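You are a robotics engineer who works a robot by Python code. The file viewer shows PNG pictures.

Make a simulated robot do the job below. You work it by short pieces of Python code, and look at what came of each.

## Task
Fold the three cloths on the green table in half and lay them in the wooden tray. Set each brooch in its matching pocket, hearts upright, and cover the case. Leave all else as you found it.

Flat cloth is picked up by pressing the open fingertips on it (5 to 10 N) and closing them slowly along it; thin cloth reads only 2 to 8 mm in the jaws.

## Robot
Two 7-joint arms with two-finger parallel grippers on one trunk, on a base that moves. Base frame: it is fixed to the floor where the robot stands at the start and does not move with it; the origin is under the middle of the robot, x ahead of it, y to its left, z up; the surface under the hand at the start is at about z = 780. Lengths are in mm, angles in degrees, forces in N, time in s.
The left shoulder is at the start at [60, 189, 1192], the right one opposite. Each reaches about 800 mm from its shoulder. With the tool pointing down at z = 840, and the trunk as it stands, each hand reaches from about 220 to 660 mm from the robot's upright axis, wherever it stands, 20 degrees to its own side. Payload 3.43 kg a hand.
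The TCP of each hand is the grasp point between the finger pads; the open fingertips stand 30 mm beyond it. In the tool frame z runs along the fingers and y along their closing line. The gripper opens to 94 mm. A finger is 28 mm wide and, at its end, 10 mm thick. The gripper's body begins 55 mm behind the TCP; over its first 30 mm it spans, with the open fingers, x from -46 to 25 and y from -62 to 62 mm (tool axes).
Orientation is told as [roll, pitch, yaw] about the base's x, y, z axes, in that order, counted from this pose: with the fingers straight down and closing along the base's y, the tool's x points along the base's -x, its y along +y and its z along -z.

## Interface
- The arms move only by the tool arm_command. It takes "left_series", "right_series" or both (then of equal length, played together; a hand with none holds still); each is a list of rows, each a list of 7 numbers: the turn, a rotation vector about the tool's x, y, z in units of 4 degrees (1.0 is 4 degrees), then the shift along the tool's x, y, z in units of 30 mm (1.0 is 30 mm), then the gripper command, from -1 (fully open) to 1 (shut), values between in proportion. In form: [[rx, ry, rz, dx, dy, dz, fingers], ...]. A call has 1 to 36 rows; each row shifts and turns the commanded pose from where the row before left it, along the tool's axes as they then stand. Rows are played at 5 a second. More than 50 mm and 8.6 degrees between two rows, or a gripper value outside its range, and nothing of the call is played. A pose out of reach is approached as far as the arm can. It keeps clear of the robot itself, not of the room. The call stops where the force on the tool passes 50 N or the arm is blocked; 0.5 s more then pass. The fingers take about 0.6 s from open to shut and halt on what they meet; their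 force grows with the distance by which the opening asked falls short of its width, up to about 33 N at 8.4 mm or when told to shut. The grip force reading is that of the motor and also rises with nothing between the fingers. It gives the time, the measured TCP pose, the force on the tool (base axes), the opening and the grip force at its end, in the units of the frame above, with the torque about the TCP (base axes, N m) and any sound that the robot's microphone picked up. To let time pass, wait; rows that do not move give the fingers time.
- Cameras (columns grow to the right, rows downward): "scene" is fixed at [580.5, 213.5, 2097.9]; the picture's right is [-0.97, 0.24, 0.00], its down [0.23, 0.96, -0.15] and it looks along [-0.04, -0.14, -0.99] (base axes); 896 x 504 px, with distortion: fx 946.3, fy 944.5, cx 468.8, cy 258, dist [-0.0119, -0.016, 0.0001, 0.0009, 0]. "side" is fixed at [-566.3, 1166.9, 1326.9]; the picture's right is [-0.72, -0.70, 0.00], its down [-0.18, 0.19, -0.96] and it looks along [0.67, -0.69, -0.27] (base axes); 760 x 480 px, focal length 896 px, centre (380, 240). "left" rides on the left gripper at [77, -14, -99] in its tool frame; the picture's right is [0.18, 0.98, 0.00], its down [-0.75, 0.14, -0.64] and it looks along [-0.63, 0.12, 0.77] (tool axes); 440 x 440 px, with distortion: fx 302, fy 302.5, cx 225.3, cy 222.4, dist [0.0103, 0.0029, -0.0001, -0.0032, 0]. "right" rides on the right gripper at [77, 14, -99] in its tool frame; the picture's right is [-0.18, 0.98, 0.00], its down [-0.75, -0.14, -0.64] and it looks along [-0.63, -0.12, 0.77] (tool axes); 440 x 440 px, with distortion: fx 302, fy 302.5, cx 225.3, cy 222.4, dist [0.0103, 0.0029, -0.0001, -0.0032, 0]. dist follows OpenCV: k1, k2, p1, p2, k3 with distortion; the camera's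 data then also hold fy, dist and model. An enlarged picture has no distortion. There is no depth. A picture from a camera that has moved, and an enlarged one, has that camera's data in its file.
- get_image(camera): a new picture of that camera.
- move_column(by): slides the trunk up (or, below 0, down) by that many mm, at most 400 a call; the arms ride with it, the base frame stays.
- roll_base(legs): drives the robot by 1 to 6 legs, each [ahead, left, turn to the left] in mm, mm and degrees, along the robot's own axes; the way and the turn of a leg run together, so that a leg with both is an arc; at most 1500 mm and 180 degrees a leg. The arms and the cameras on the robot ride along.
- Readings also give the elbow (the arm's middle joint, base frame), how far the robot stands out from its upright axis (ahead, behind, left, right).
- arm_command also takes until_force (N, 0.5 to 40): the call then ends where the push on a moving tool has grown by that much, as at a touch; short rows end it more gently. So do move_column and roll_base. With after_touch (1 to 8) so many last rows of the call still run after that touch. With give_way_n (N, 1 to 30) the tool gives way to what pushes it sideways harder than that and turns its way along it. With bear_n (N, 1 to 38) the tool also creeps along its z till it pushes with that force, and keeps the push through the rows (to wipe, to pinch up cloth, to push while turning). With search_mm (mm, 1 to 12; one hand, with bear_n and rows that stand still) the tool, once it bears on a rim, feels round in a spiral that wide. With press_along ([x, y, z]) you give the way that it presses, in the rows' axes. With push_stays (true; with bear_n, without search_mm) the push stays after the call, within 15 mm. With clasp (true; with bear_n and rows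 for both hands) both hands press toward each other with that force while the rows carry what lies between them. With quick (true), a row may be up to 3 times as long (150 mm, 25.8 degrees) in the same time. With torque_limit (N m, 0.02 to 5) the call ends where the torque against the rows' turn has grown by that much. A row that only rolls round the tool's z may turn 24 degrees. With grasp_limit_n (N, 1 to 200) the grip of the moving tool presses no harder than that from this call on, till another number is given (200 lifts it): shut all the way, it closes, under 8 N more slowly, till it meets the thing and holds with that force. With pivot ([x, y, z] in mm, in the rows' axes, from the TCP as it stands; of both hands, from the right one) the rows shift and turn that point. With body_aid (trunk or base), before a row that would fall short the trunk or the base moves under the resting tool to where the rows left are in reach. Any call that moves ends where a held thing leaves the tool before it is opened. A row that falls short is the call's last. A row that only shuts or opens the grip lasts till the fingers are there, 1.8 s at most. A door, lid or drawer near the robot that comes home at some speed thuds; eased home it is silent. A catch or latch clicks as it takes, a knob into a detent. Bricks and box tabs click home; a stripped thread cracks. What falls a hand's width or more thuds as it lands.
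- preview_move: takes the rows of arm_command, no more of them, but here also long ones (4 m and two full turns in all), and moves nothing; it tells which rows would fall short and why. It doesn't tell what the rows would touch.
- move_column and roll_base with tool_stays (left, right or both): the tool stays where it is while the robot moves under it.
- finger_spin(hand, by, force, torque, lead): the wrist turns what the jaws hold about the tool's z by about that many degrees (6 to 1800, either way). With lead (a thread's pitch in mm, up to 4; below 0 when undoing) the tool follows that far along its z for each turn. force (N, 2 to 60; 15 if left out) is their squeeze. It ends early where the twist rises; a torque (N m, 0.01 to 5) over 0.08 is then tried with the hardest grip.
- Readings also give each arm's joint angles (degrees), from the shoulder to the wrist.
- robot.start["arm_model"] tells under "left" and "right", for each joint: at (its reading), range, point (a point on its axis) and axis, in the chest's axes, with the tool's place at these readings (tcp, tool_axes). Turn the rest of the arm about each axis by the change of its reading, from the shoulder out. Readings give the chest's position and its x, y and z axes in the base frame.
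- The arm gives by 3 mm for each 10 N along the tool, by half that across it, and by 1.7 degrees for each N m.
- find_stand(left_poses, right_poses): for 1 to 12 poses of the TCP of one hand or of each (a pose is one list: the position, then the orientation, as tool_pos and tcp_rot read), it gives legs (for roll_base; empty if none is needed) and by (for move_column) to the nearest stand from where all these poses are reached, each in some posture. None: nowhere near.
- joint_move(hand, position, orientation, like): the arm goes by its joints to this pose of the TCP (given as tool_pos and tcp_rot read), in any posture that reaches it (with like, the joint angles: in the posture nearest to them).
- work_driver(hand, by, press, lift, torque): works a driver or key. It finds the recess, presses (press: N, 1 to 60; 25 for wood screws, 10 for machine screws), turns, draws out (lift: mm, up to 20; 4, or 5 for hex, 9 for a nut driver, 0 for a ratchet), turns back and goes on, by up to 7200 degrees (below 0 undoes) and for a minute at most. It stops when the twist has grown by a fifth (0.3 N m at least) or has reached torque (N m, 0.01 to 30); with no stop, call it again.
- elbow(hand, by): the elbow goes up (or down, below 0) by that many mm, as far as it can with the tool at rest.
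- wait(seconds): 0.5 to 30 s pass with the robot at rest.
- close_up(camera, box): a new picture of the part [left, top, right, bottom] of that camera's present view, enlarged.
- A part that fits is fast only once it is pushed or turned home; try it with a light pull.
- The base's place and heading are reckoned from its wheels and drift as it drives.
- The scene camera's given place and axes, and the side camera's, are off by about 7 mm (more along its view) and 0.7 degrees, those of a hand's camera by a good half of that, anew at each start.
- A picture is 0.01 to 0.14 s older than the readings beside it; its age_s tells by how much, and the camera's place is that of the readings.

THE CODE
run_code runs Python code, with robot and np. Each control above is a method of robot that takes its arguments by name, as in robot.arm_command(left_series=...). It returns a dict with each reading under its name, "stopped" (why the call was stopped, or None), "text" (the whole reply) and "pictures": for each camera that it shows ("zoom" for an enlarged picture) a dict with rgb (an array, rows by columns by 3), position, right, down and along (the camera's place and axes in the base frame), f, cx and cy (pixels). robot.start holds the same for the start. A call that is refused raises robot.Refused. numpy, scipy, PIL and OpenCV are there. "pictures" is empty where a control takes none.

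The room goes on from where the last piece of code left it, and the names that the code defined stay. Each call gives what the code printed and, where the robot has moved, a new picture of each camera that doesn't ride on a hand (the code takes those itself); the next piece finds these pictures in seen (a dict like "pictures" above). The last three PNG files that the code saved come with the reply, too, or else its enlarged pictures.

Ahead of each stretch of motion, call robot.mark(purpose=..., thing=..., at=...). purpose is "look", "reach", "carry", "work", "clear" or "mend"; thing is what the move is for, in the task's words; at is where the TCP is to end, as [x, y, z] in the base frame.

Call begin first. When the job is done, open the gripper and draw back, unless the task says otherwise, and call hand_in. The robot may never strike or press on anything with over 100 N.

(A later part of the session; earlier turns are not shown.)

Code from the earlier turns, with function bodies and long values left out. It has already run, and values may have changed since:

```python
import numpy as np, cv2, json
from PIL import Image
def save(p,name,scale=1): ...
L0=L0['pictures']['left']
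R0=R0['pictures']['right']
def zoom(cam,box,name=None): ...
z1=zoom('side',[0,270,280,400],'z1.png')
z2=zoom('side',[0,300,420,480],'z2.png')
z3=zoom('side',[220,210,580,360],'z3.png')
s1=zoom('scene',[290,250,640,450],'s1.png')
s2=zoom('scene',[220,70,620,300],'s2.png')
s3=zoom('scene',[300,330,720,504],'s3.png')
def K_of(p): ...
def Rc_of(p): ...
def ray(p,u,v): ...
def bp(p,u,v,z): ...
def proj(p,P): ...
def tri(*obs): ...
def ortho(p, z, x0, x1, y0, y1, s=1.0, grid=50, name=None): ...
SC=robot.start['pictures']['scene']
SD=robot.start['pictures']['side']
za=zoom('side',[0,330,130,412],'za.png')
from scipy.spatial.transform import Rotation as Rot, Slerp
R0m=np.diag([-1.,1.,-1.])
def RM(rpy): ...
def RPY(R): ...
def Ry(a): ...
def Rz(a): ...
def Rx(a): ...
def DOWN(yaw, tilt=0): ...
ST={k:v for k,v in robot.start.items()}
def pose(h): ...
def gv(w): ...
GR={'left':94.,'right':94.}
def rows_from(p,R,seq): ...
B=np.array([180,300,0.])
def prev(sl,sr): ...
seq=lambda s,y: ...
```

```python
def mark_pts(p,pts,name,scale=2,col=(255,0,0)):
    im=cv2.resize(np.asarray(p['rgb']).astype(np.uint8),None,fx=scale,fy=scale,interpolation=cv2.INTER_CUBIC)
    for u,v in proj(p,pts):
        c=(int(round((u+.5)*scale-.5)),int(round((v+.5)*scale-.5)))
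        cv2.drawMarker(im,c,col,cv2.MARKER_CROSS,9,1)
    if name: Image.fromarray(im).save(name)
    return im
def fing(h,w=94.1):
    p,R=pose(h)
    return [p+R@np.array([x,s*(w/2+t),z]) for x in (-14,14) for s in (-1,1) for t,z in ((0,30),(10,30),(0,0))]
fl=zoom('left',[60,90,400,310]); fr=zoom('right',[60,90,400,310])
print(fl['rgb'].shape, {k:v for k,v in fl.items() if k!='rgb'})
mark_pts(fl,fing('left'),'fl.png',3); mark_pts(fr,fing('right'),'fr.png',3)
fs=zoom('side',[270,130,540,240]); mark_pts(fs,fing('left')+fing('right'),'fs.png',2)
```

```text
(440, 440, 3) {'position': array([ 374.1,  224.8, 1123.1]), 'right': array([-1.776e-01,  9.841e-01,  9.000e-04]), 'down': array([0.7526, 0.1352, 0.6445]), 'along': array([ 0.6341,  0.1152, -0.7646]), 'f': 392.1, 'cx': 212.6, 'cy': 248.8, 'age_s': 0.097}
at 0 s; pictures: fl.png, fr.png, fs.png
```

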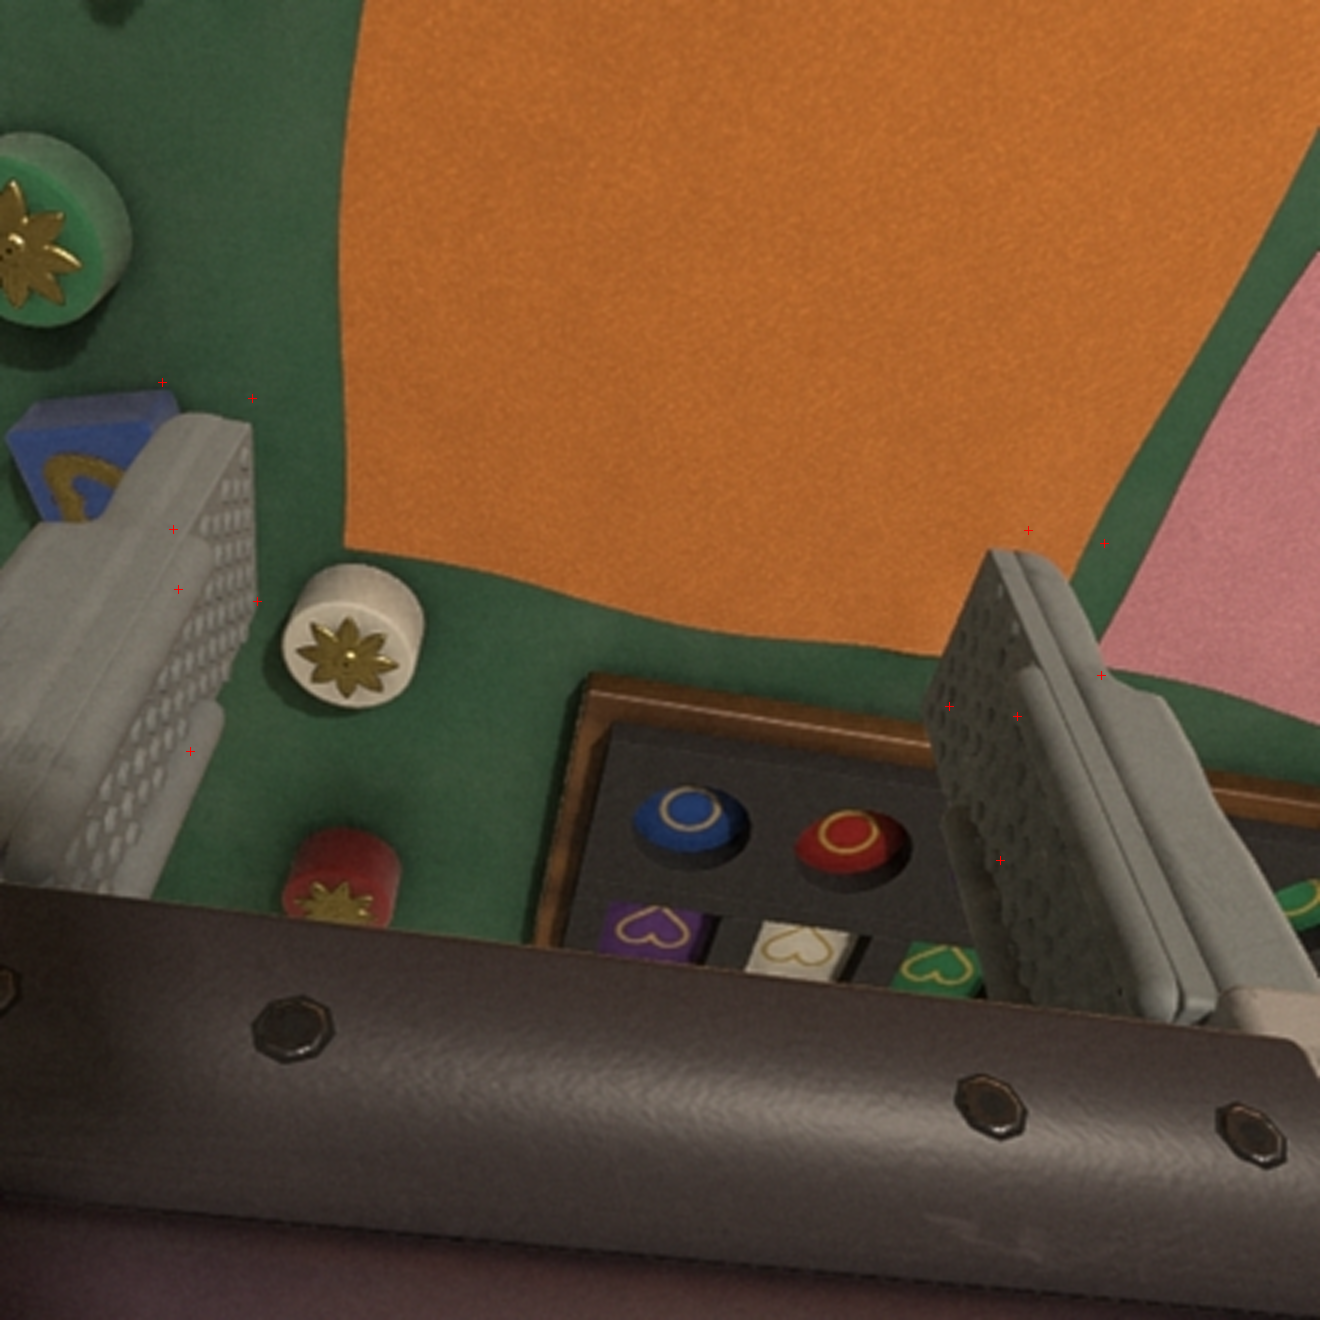

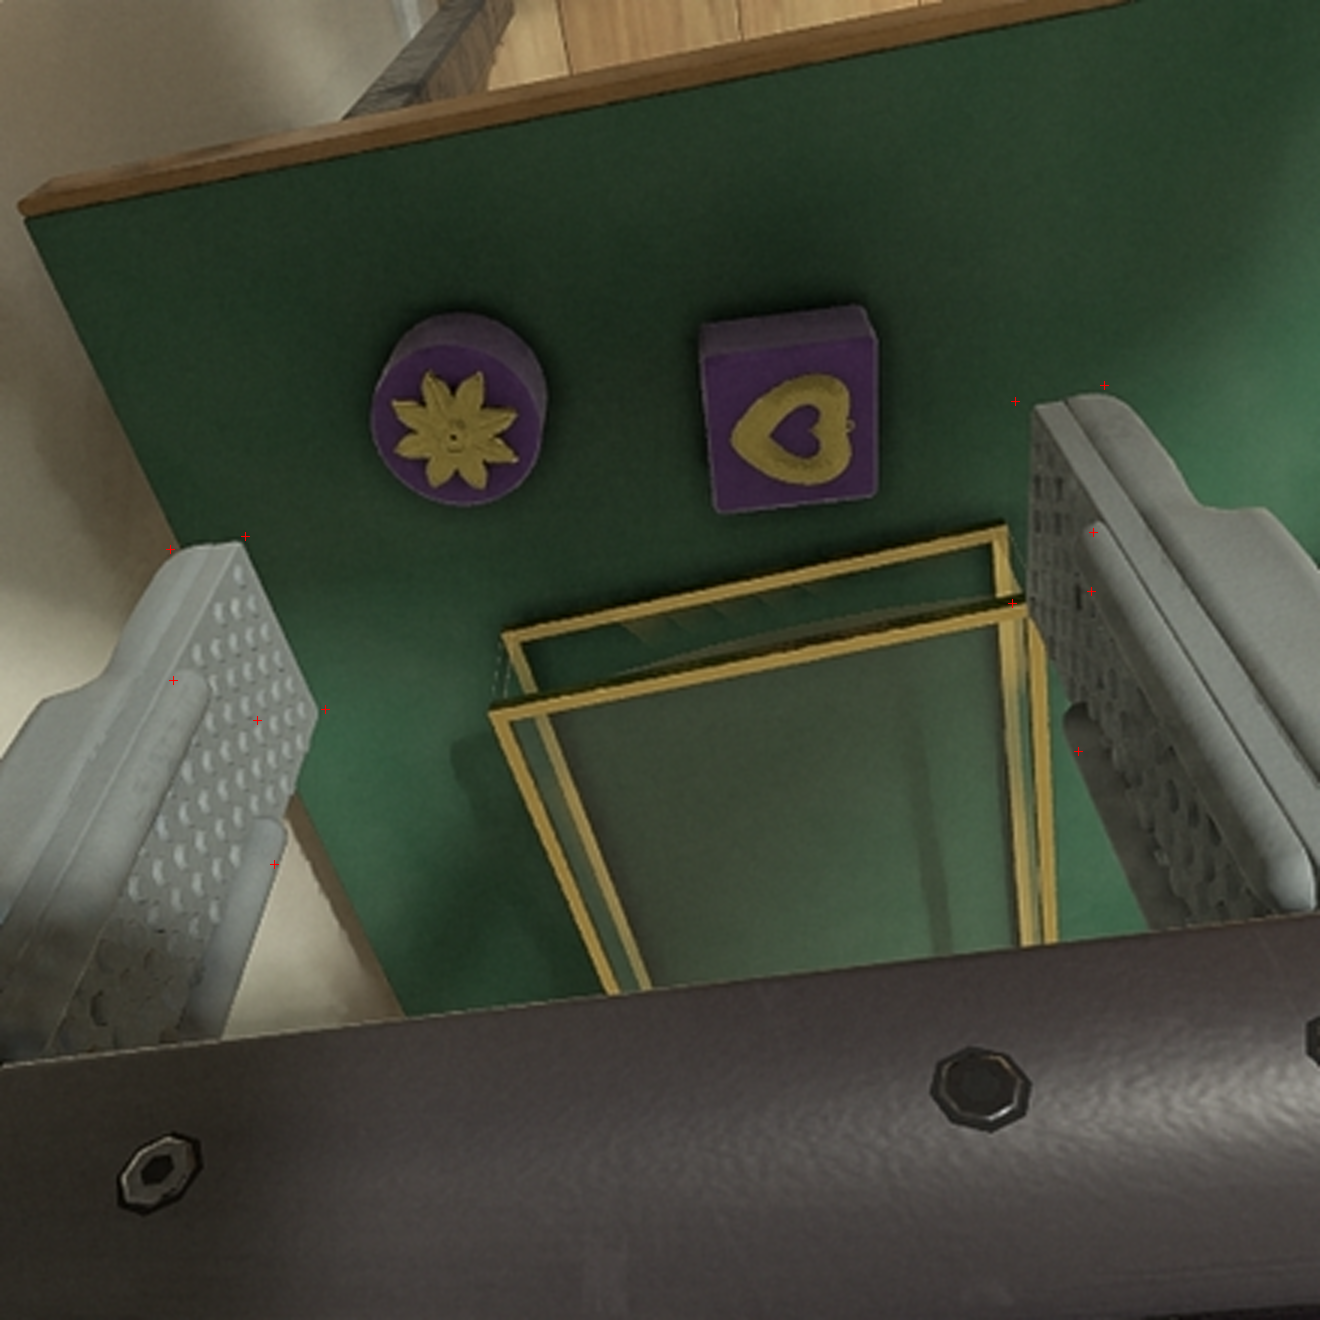

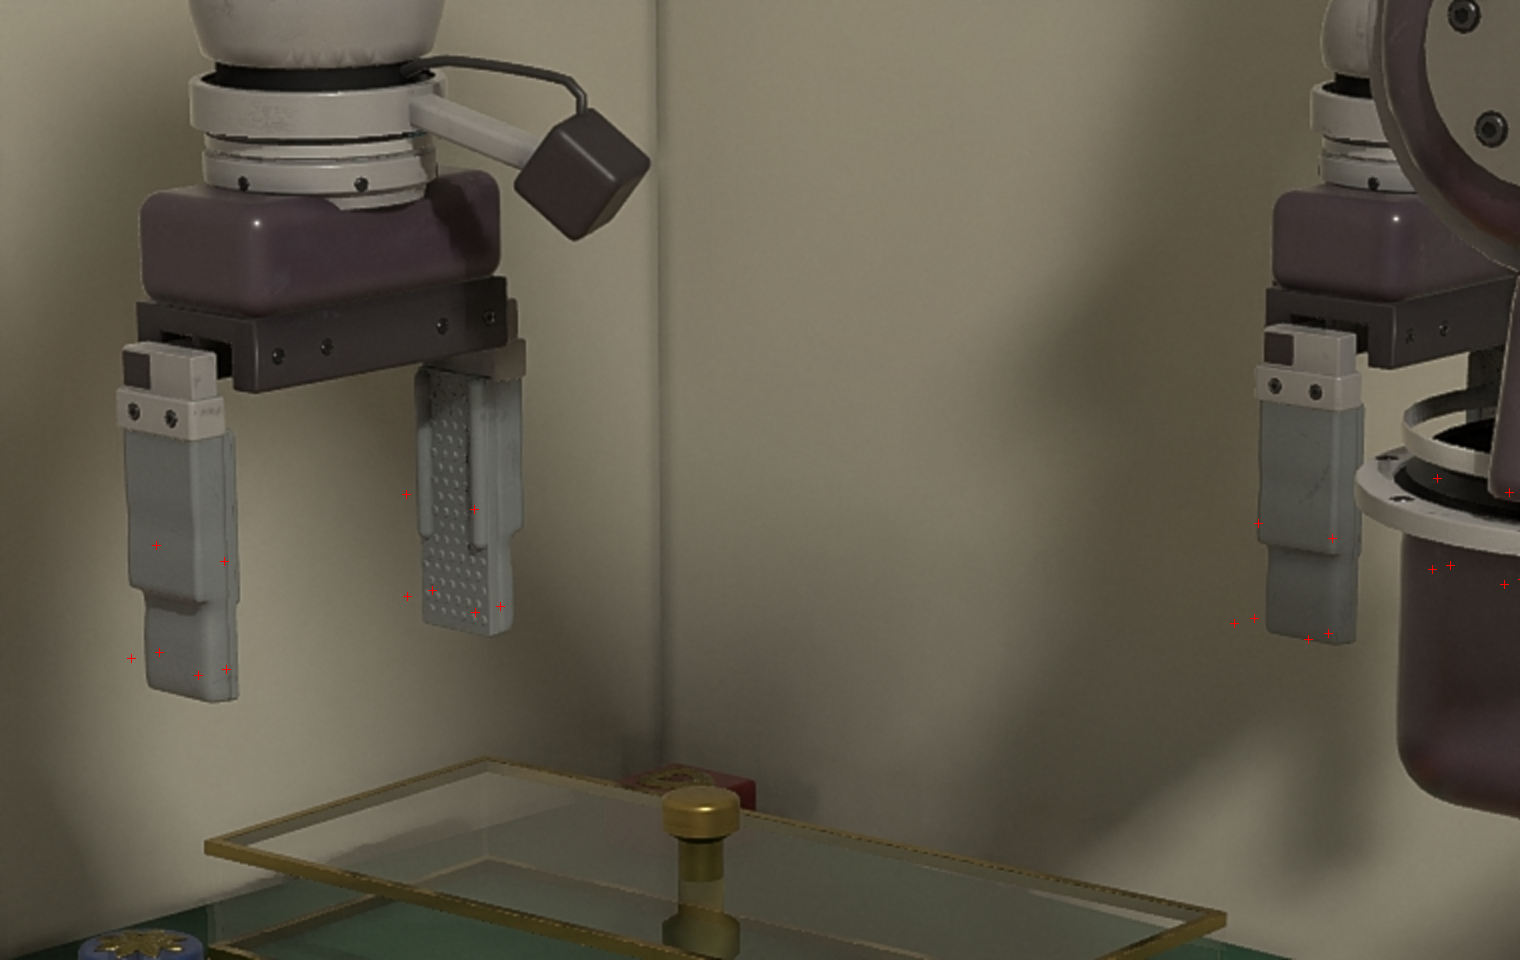

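```python
def upd(r,show=True):
    for k,v in r.items():
        if k not in('pictures',): ST[k]=v
    if show:
        print('t',r.get('time_s'),'stopped',r.get('stopped'),'base',r.get('robot x, y, heading'),'chest',r.get('chest position'))
        for h in('left','right'):
            print(' ',h,r.get(h+'_tool_pos'),r.get(h+'_tcp_rot'),'F',r.get(h+'_contact_force'),'w',r.get(h+'_width'),'g',r.get(h+'_grasp_force'))
        for k in r:
            if 'sound' in k or 'heard' in k: print(k,r[k])
    return r
PICS={}
def tag(p,cam):
    p=dict(p); p['cam']=cam; p['base']=list(ST['robot x, y, heading'])
    if cam in('left','right'):
        p['tp'],p['tR']=pose(cam); p['w']=ST[cam+'_width']
    return p
def snap(cam,name,box=None,show=None):
    p=robot.get_image(camera=cam)['pictures'][cam] if box is None else robot.close_up(camera=cam,box=box)['pictures']['zoom']
    p=tag(p,cam); PICS[name]=p
    if show: save(p,name+'.png',show)
    return p
for n,p,c in [('L0',L0,'left'),('R0',R0,'right'),('fl',fl,'left'),('fr',fr,'right'),('s1',s1,'scene'),('s2',s2,'scene'),('s3',s3,'scene'),('SC',SC,'scene'),('SD',SD,'side'),('z1',z1,'side'),('z2',z2,'side'),('z3',z3,'side'),('fs',fs,'side'),('za',za,'side')]:
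    PICS[n]=tag(p,c)
# keep sharp tiles of the undisturbed scene for later measuring
for n,b in [('t_red',[240,95,390,180]),('t_pur',[470,85,650,195]),('t_a',[300,290,450,375]),('t_b',[420,265,620,350]),('t_c',[325,355,475,440]),('t_case',[325,420,475,504])]:
    snap('scene',n,b)
robot.mark(purpose='reach',thing='orange cloth',at=[455,390,810])
r=upd(robot.roll_base(legs=[[181,299,0]]))
print(r['text'])
L1=snap('left','L1',show=2); R1=snap('right','R1',show=2)
```

```text
t 2.7 stopped None base [180.4, 299.7, 0.0] chest [179.2, 298.8, 1191.5]
  left [628.2, 538.0, 1023.7] [-0.1, 0.0, -0.1] F [0.0, 0.1, 0.1] w 94.1 g 0.0
  right [514.2, 190.5, 993.1] [0.1, -0.4, 0.2] F [0.3, -0.2, -0.2] w 94.1 g 0.0
time_s: 2.7
left_tool_pos: [628.2, 538.0, 1023.7]
left_tcp_rot: [-0.1, 0.0, -0.1]
left_contact_force: [0.0, 0.1, 0.1]
left_ft_torque: [0.0, 0.0, 0.0]
left_width: 94.1
left_grasp_force: 0.0
left_joint angles: [7.2, 25.2, 18.7, 99.3, 0.0, 36.7, -7.5]
left_elbow: [436.9, 513.1, 1426.1]
right_tool_pos: [514.2, 190.5, 993.1]
right_tcp_rot: [0.1, -0.4, 0.2]
right_contact_force: [0.3, -0.2, -0.2]
right_ft_torque: [0.04, 0.05, 0.0]
right_width: 94.1
right_grasp_force: 0.0
right_joint angles: [-16.2, 14.0, 26.1, 121.7, -0.1, 17.6, 16.3]
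right_elbow: [397.9, 156.0, 1445.1]
trunk travel left (down, up): [-764.0, 226.0]
robot x, y, heading: [180.4, 299.7, 0.0]
stands out: [500.0, 240.0, 300.0, 270.0]
chest position: [179.2, 298.8, 1191.5]
chest axes: [[1.0, 0.0026, -0.002], [-0.0026, 1.0, -0.001], [0.002, 0.001, 1.0]]
at 3 s; pictures: scene, side, L1.png, R1.png
```

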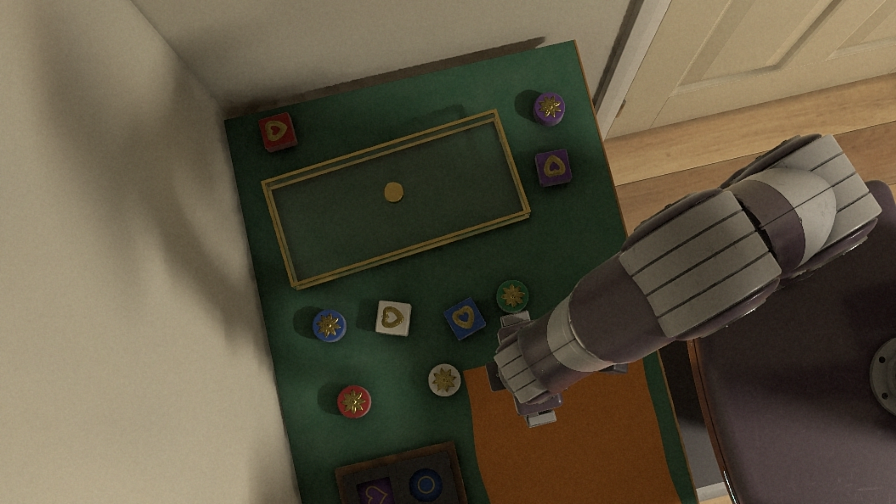

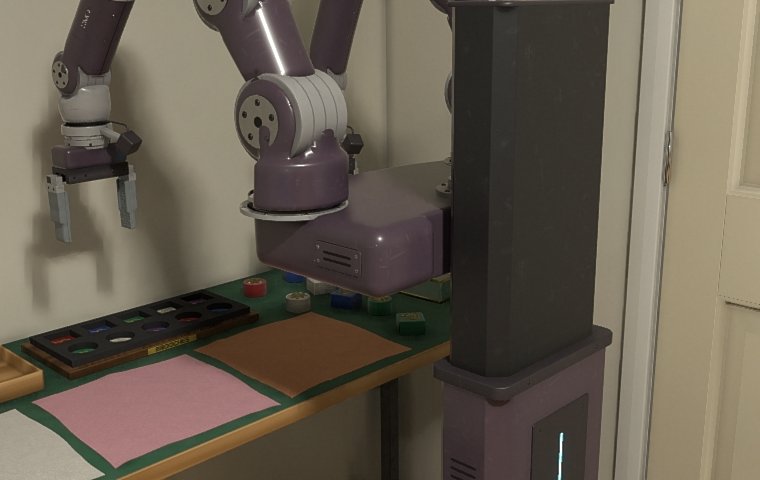

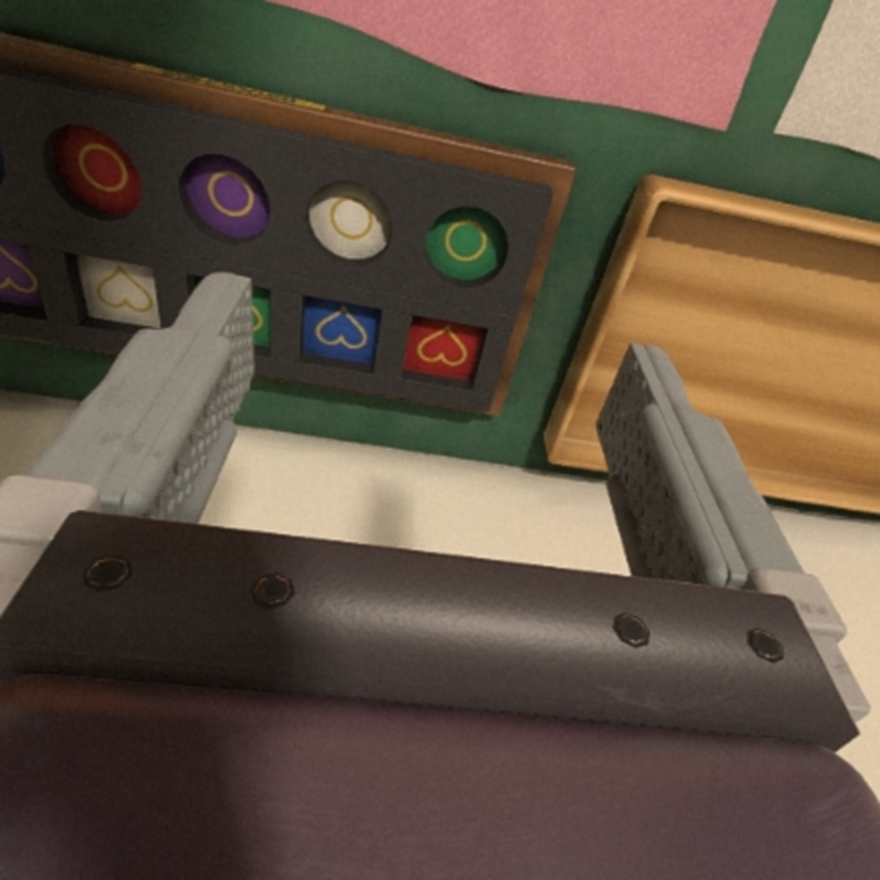

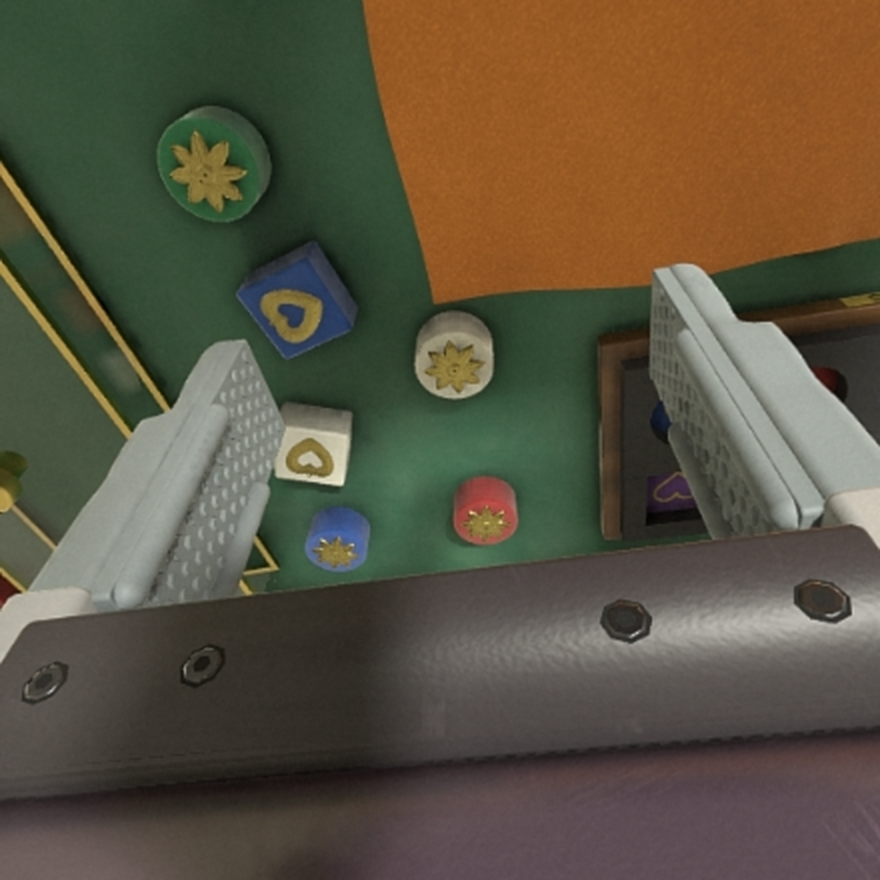

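```python
snap('left','L1a',[0,0,220,220]); snap('left','L1b',[120,40,320,240]); snap('left','L1c',[240,50,440,270])
snap('right','R1a',[60,40,260,240]); snap('right','R1b',[120,130,360,300])
snap('side','SD1'); snap('scene','SC1')
ortho(L1,810,520,900,300,950,2,name='o1.png')
ortho(L1,792,520,900,300,950,2,name='o2.png')
ortho(R1,780,400,900,-50,500,2,name='o3.png')
```

```text
at 3 s; pictures: o1.png, o2.png, o3.png
```

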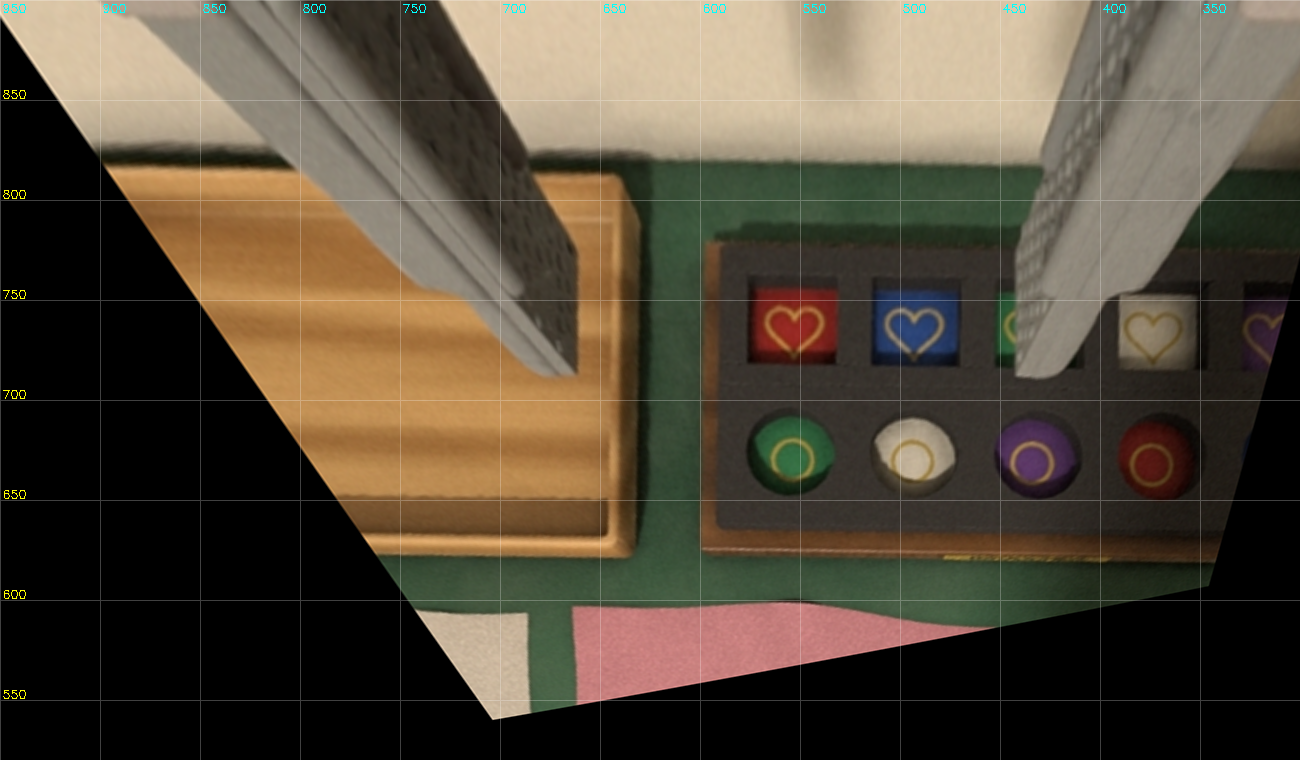

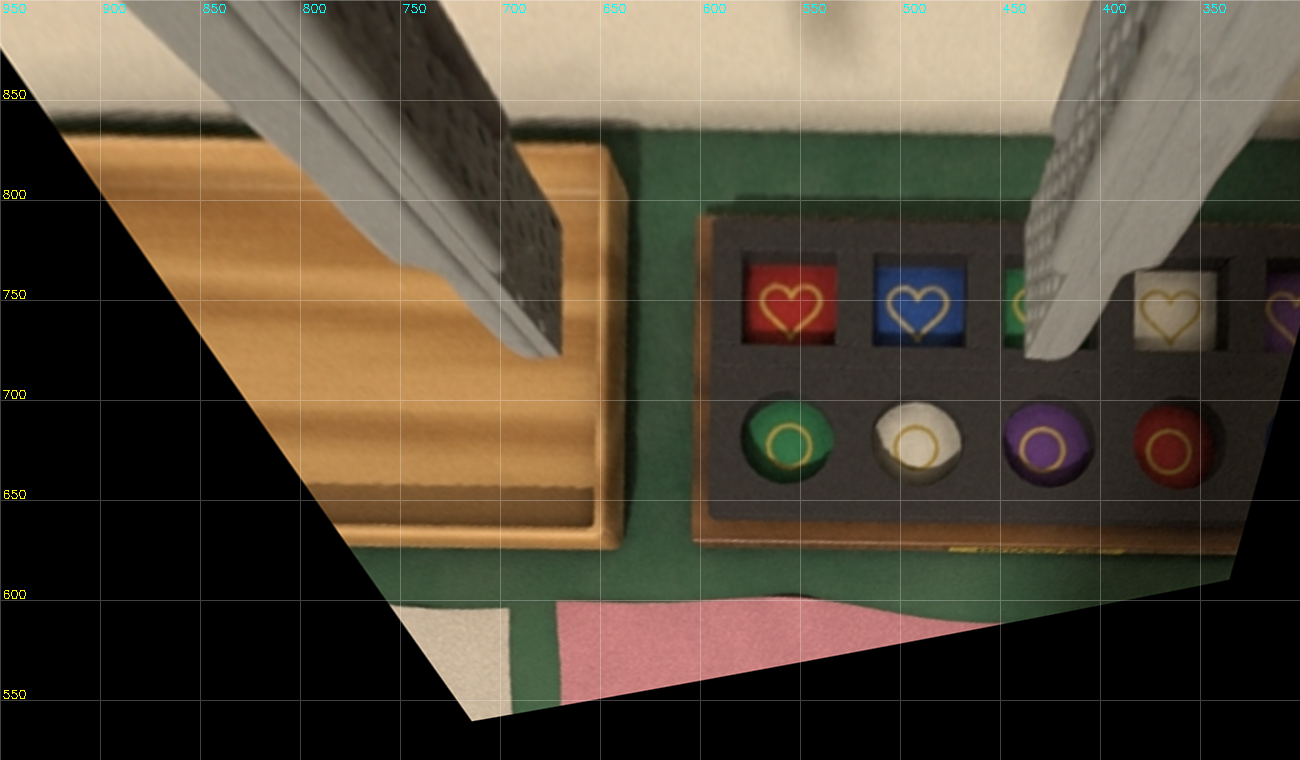

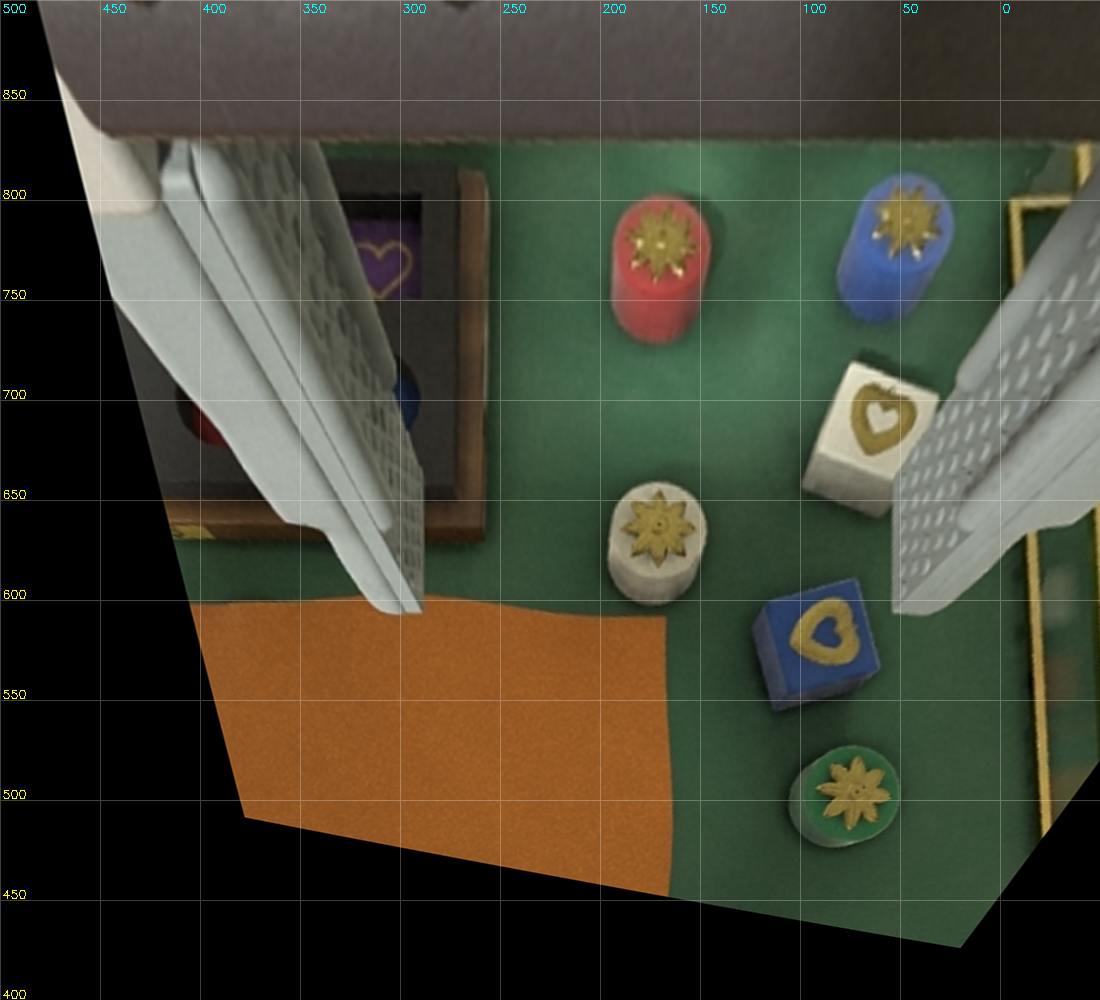

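```python
from scipy.ndimage import gaussian_filter1d
def plan(paths,vmax=42,amax=7.8,nmin=2,blend=0.6,n=None):
    # paths: {hand:[(p,R,w),...]} incl. start, same number of waypoints -> dense rows, corners rounded
    hs=list(paths); m=len(paths[hs[0]])
    c=[]
    for i in range(m-1):
        k=1e-3
        for h in hs:
            a,b=paths[h][i],paths[h][i+1]
            vm=vmax[i] if np.ndim(vmax) else vmax
            k=max(k,np.linalg.norm(np.array(b[0])-a[0])/vm,np.degrees(Rot.from_matrix(a[1].T@b[1]).magnitude())/amax,abs(b[2]-a[2])/40.)
        c.append(k)
    T=np.r_[0,np.cumsum(c)]; sub=20; pad=2*blend
    tt=np.arange(-pad-3*blend,T[-1]+pad+3*blend,1/sub); tc=np.clip(tt,0,T[-1])
    t0,t1=-1.2*blend,T[-1]+1.2*blend
    N=n or max(nmin,int(np.ceil(t1-t0)))
    ts=np.linspace(t0,t1,N+1)[1:]
    out={}
    for h in hs:
        W=paths[h]
        P=np.stack([np.interp(tc,T,[w[0][j] for w in W]) for j in range(3)],1)
        G=np.interp(tc,T,[w[2] for w in W])
        Q=Slerp(T,Rot.from_matrix([w[1] for w in W]))(tc).as_quat()
        for i in range(1,len(Q)):
            if Q[i]@Q[i-1]<0: Q[i]*=-1
        P=gaussian_filter1d(P,blend*sub,axis=0,mode='nearest'); Q=gaussian_filter1d(Q,blend*sub,axis=0,mode='nearest')
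        seq=[]
        for t in ts:
            q=np.array([np.interp(t,tt,Q[:,j]) for j in range(4)])
            seq.append((np.array([np.interp(t,tt,P[:,j]) for j in range(3)]),Rot.from_quat(q).as_matrix(),float(np.interp(t,tt,G))))
        seq[-1]=(np.array(W[-1][0],float),W[-1][1],W[-1][2])
        out[h]=seq
    return out
def go(left=None,right=None,vmax=42,amax=7.8,blend=0.6,n=None,dry=False,show=True,hold=0,**kw):
    paths={}
    for h,W in(('left',left),('right',right)):
        if W:
            p,R=pose(h); cur=[(p,R,GR[h])]
            for w in W:
                w=list(w)+[None]*(3-len(w))
                cur.append((np.array(w[0],float) if w[0] is not None else cur[-1][0], w[1] if w[1] is not None else cur[-1][1], w[2] if w[2] is not None else cur[-1][2]))
            paths[h]=cur
    S=plan(paths,vmax,amax,blend=blend,n=n)
    rows={h+'_series':rows_from(*pose(h),S[h]+[S[h][-1]]*hold) for h in S}
    N=len(next(iter(rows.values())))
    if dry:
        print(N,'rows;',robot.preview_move(**{k:v[:36] for k,v in rows.items()})['text']); return S
    for i in range(0,N,36):
        r=robot.arm_command(**{k:v[i:i+36] for k,v in rows.items()},**kw)
        upd(r,False)
        if r['stopped']: break
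    for h in S: GR[h]=S[h][-1][2]
    if show: print(N,'rows'); upd(r,True)
    return r
WP=64
robot.mark(purpose='reach',thing='orange cloth',at=[463,380,810])
a=dict(left=[([463,380,900],DOWN(-90),WP)],right=[([463,200,900],DOWN(90),WP)])
go(**a,dry=True)
r=go(**a)
print(r['text'])
L2=snap('left','L2',show=2); R2=snap('right','R2',show=2)
```

```text
13 rows; every row is in reach
13 rows
t 7.0 stopped None base [180.3, 299.7, 0.0] chest [178.2, 297.5, 1191.9]
  left [462.8, 379.4, 899.8] [-0.1, 0.1, -90.0] F [-0.1, -0.1, 0.1] w 63.9 g 0.0
  right [462.3, 198.9, 900.2] [-0.1, -0.1, 89.9] F [0.0, 0.2, 0.2] w 64.4 g 0.1
time_s: 7.0
left_tool_pos: [462.8, 379.4, 899.8]
left_tcp_rot: [-0.1, 0.1, -90.0]
left_contact_force: [-0.1, -0.1, 0.1]
left_ft_torque: [0.01, -0.01, 0.01]
left_width: 63.9
left_grasp_force: 0.0
left_joint angles: [-25.6, 20.1, 45.4, 114.2, -4.8, 0.4, -59.7]
left_elbow: [428.9, 395.0, 1375.8]
right_tool_pos: [462.3, 198.9, 900.2]
right_tcp_rot: [-0.1, -0.1, 89.9]
right_contact_force: [0.0, 0.2, 0.2]
right_ft_torque: [-0.02, 0.0, 0.01]
right_width: 64.4
right_grasp_force: 0.1
right_joint angles: [-21.8, 17.1, 48.9, 114.0, -7.0, -0.2, -61.0]
right_elbow: [427.9, 186.1, 1376.9]
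left joints allow a turn about the tool's z of: [270.0, -360.0]
right joints allow a turn about the tool's z of: [360.0, -260.0]
trunk travel left (down, up): [-764.0, 226.0]
robot x, y, heading: [180.3, 299.7, 0.0]
stands out: [350.0, 240.0, 280.0, 270.0]
chest position: [178.2, 297.5, 1191.9]
chest axes: [[1.0, 0.0025, -0.0011], [-0.0025, 1.0, 0.0001], [0.0011, -0.0001, 1.0]]
at 7 s; pictures: scene, side, L2.png, R2.png
```

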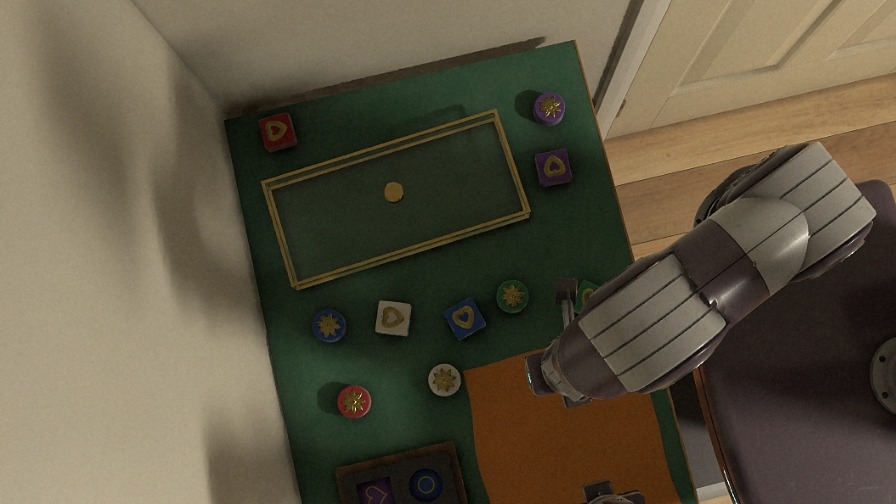

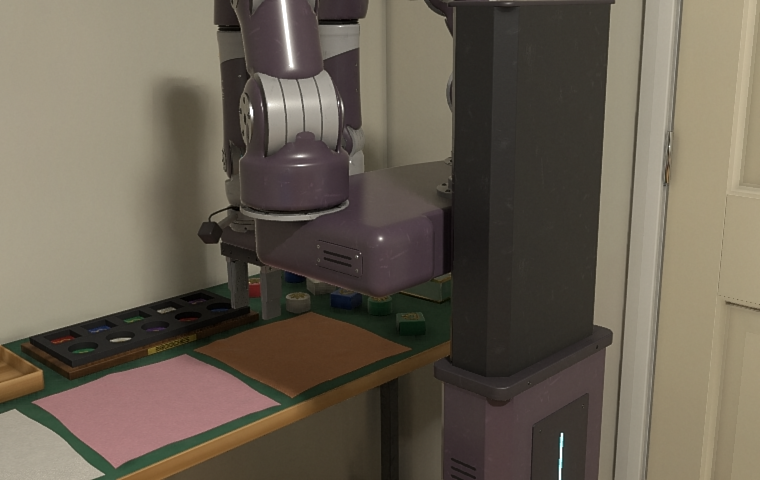

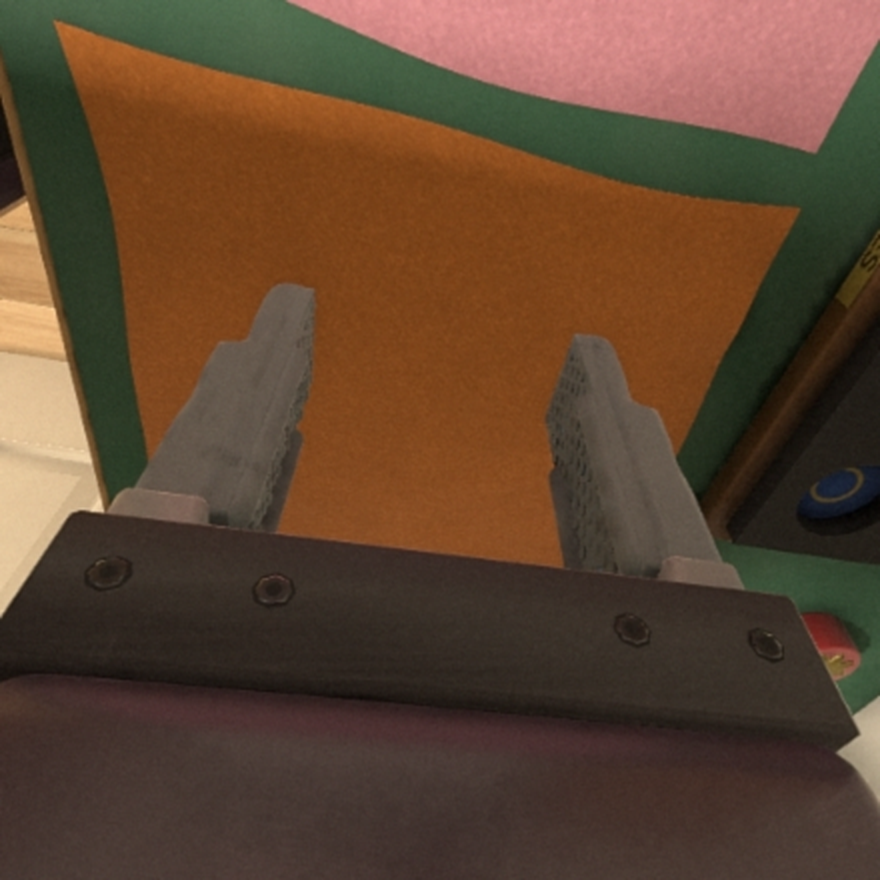

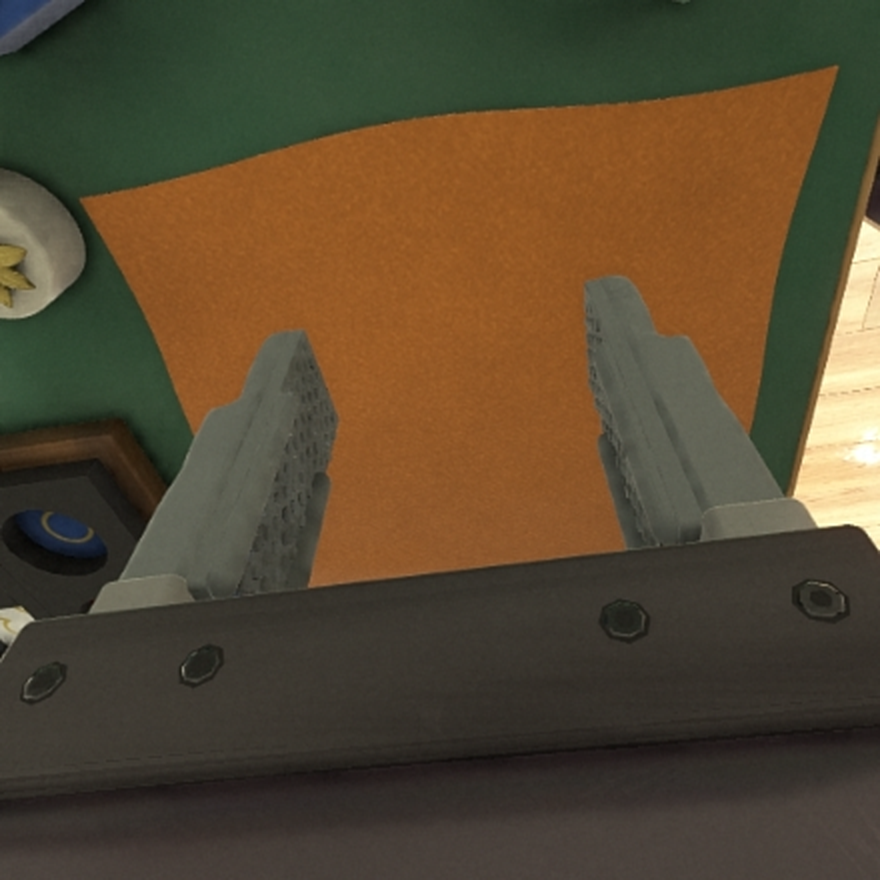

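```python
from scipy.optimize import least_squares
snap('side','SD2'); snap('scene','SC2')
OBS=[]  # (pic, landmark, u, v, sigma_px)
def add(pic,sc,sig=0.7,**kw):
    for k,(u,v) in kw.items(): OBS.append((pic,k,u/sc,v/sc,sig))
add('L0',2,oFR=(300,342),sW=(301,398),sG=(127,184),cNR=(427,409),rB=(477,477),rR=(559,490),T_s1=(108,572),T_s2=(272,590),T_s3=(632,629),T_s4=(766,644))
add('R0',2,sP=(356,286),tab=(131,165),kNRb=(381,385),kNLb=(640,332),kNRt=(375,428),T_s1=(44,682),T_s2=(202,665),T_s3=(626,620),T_s4=(823,600))
add('fl',3,T_fpm=(250,423),T_fmm=(258,600),T_fpp=(990,550),T_fmp=(922,712))
add('fr',3,T_fpm=(242,543),T_fmm=(318,713),T_fpp=(1034,406),T_fmp=(1028,590))
add('L1',2,rR=(103,167),rP=(231,194),rW=(353,217),rG=(466,241),pFL=(727,131),wFR=(775,133))
add('R1',2,sG=(205,175),sW=(455,370),sR=(485,524),sB=(335,553),oFR=(434,304),cNR=(599,339))
add('L2',2,oNL=(55,21),oFL=(800,209),pFR=(817,153),rB=(836,486),T_fpm=(314,291),T_fpp=(574,335),T_fmp=(546,419))
add('R2',2,oFR=(80,199),oNR=(838,66),rB=(68,526),T_fpm=(304,332),T_fmm=(339,419),T_fpp=(585,283))
add('s3',1,1.0,oFR=(348,174),oNR=(724,92),oNL=(821,474),rB=(268,417),cNR=(326,325))
add('s1',1,1.0,sB=(105,188),sR=(165,383),sW=(397,328),sG=(568,115))
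add('s2',1,1.0,sP=(733,80),kNRt=(615,86),kNLb=(689,323))
add('SC',1,1.0,tab=(576,41))
add('z2',1,1.0,oFL=(350,245),oNL=(529,330),oFR=(563,176),oNR=(746,243),pFR=(337,252),pFL=(56,339),pNR=(508,342),pNL=(210,458),wFR=(27,352),wNR=(190,470))
add('z3',1,1.5,sW=(165,261),sG=(338,267),sR=(73,230),sB=(158,202),sP=(627,228),tab=(748,249),kNLb=(467,277),kNRt=(566,191))
add('z1',1,1.5,cNR=(702,180))
add('fs',2,1.0,H_left_s4=(278,356),H_left_s3=(326,347),H_left_s2=(442,326),H_left_s1=(489,317),H_left_fmm=(423,622),H_left_fpm=(492,634),H_left_fpp=(238,697),H_right_fpp=(1356,640),H_right_s4=(1410,336),H_right_s3=(1443,329))
HAND0={h:(np.array(robot.start[h+'_tool_pos']),RM(robot.start[h+'_tcp_rot'])) for h in('left','right')}
NOM={'left':(np.array([77.2,-14.2,-99.]),np.array([[0.1836,0.983,0],[-0.7527,0.1406,-0.643],[-0.632,0.118,0.766]])),}
NOM['right']=(NOM['left'][0]*[1,-1,1],NOM['left'][1]*np.array([[-1,1,1],[1,-1,1],[1,-1,1]]))
def onorm(R): u,s,vt=np.linalg.svd(R); return u@vt
def expm(v): return Rot.from_rotvec(np.radians(v)).as_matrix()
CAL={c:np.zeros(6) for c in('left','right','scene','side')}
def cam_of(p,cal=None,dp=None):
    cal=CAL if cal is None else cal
    q=dict(p); c=p['cam']; d=cal[c]
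    if c in('left','right'):
        # tool pose as implied by the told camera pose (finer than the rounded angles)
        Rn=onorm(NOM[c][1]); tR=Rc_of(p).T@Rn; tp=p['tp']
        if dp is not None: tp=tp+dp[:3]; tR=expm(dp[3:])@tR
        q['position']=tp+tR@(NOM[c][0]+d[:3]); A=(tR@expm(d[3:])@Rn.T).T; q['tp2']=tp; q['tR2']=tR
    else:
        q['position']=np.array(p['position'])+d[:3]; A=(expm(d[3:])@Rc_of(p).T).T
    q['right'],q['down'],q['along']=A
    return q
def tool_pt(k,g,w):
    if k[0]=='f': sx=1 if k[1]=='p' else -1; sy=1 if k[2]=='p' else -1; return np.array([sx*g[0],sy*(w/2+g[1]),g[2]])
    i=int(k[1])-1; return np.array([g[3],[-g[5],-g[6],g[6],g[5]][i],g[4]])
def pkey(p): return (p['cam'],)+tuple(np.round(p['tp'],0))
ZPRI={}
def BA(verbose=True):
    global CAL,LM,DP,GEO
    lms=sorted({o[1] for o in OBS if o[1][:2] not in('T_','H_')})
    keys=sorted({pkey(PICS[o[0]]) for o in OBS if PICS[o[0]]['cam'] in('left','right')})
    x0=[np.concatenate([CAL[c] for c in('left','right','scene','side')]),np.array([12.5,0,30,20,-63,45,28.])]
    for k in lms:
        if 'LM' in globals() and k in LM: x0.append(LM[k])
        else:
            o=[o for o in OBS if o[1]==k][0]; x0.append(bp(PICS[o[0]],o[2],o[3],790))
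    x0.append(np.zeros(6*len(keys))); x0=np.concatenate(x0)
    def unpack(x):
        cal={c:x[6*i:6*i+6] for i,c in enumerate(('left','right','scene','side'))}; g=x[24:31]
        L={k:x[31+3*i:34+3*i] for i,k in enumerate(lms)}; b=31+3*len(lms)
        D={k:x[b+6*i:b+6*i+6] for i,k in enumerate(keys)}
        return cal,g,L,D
    def res(x,rep=False):
        cal,g,L,D=unpack(x); out=[]; cams={}
        for pic,k,u,v,s in OBS:
            p=PICS[pic]
            if pic not in cams: cams[pic]=cam_of(p,cal,D[pkey(p)] if 'tp' in p else None)
            c=cams[pic]
            if k[:2]=='T_': X=c['tp2']+c['tR2']@tool_pt(k[2:],g,p['w'])
            elif k[:2]=='H_':
                _,h,kk=k.split('_'); d=D[(h,)+tuple(np.round(HAND0[h][0],0))]; X=HAND0[h][0]+d[:3]+expm(d[3:])@HAND0[h][1]@tool_pt(kk,g,94.1)
            else: X=L[k]
            e=(proj(c,X)[0]-[u,v]); out+=list(e/s)
            if rep and np.linalg.norm(e/s)>2: print('  big',pic,k,e.round(1))
        for c in('left','right'): out+=list(cal[c]/[3,3,3,.4,.4,.4])
        for c in('scene','side'): out+=list(cal[c]/[7,7,9,.6,.6,.6])
        out+=list((g-[12.5,0,30,20,-63,45,28])/[1.5,.4,.4,5,8,10,10])
        for k in keys: out+=list(D[k]/[2.5,2.5,2.5,.3,.3,.3])
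        zc=[L[k][2] for k in lms if k[0] in 'opw' and k[1] in 'FN']; out+=list((np.array(zc)-np.mean(zc))/1.0); out.append((np.mean(zc)-782)/5)
        zc=[L[k][2] for k in lms if k[0]=='s']; out+=list((np.array(zc)-np.mean(zc))/.4)
        zc=[L[k][2] for k in lms if k[0]=='r']; out+=list((np.array(zc)-np.mean(zc))/.3)
        return np.array(out)
    s=least_squares(res,x0,loss='soft_l1',f_scale=2,max_nfev=25)
    CAL,GEO,LM,DP=unpack(s.x); res(s.x,True)
    if verbose:
        np.set_printoptions(precision=2,suppress=True,linewidth=150)
        print('cost',s.cost); print(CAL); print('geo',GEO)
        for k in keys: print(k,DP[k])
        for k in lms: print(k,LM[k].round(1),end='; ')
BA()
```

```text
big L0 cNR [-0.2  1.5]
  big fl T_fmp [-0.5 -1.6]
  big fr T_fmp [0.3 4.3]
  big R1 sW [-0.6 -1.4]
  big L2 T_fmp [-0.8 -1.2]
  big s1 sB [4.  0.3]
  big s1 sR [ 3.7 -0.6]
  big z2 oNR [ 0.4 -2.1]
  big z2 pNR [0.1 2.2]
  big z1 cNR [0.5 7.3]
cost 138.12975529000414
{'left': array([ 6.07,  1.91, -6.06,  0.24, -0.06, -0.26]), 'right': array([-1.86,  0.14,  2.01,  0.12,  0.63,  0.13]), 'scene': array([ 0.25, -2.47,  8.58, -0.25, -0.52,  0.31]), 'side': array([-0.12, -8.9 , -3.1 ,  0.41, -0.68,  0.32])}
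geo [ 13.23   0.58  30.25  23.99 -63.22  39.1   21.47]
('left', np.float64(451.0), np.float64(238.0), np.float64(1024.0)) [ 3.   -1.13 -3.87 -0.05 -0.18  0.39]
('left', np.float64(463.0), np.float64(379.0), np.float64(900.0)) [ 2.93  2.01 -2.69 -0.18 -0.31  0.77]
('left', np.float64(628.0), np.float64(538.0), np.float64(1024.0)) [ 2.28  1.47  0.02  0.07 -0.11  0.57]
('right', np.float64(336.0), np.float64(-108.0), np.float64(994.0)) [ 1.9  -4.7  -2.19 -0.26  0.37  0.14]
('right', np.float64(462.0), np.float64(199.0), np.float64(900.0)) [ 1.67 -2.42  0.49 -0.26  0.09  0.27]
('right', np.float64(514.0), np.float64(190.0), np.float64(993.0)) [ 2.01 -1.56 -1.    0.06  0.11  0.28]
cNR [626.4 255.1 787. ]; kNLb [448.3 -25.6 781.5]; kNRb [ 452.7 -178.   788.8]; kNRt [ 460.1 -180.8  818.9]; oFL [589.6 416.3 782.1]; oFR [590.9 165.  779. ]; oNL [341.  420.1 780.5]; oNR [338.9 170.8 779.9]; pFL [596.4 682.5 781.6]; pFR [584.6 434.1 782.2]; pNL [328.4 701.9 788.6]; pNR [319.5 458.1 787.8]; rB [675.8 302.8 791.8]; rG [676.1 559.9 791.8]; rP [676.2 430.5 791.8]; rR [675.8 366.2 791.9]; rW [675.3 495.9 791.8]; sB [754.5  61.2 804.8]; sG [499.9  80.8 804.5]; sP [ 383.6 -171.   804.6]; sR [745.2 171.4 804.8]; sW [617.5 171.9 804.9]; tab [ 316.  -265.9  777.3]; wFR [592.4 707.5 781.1]; wNR [324.2 718.6 788.6];
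at 7 s; pictures: none, as the robot has not moved
```

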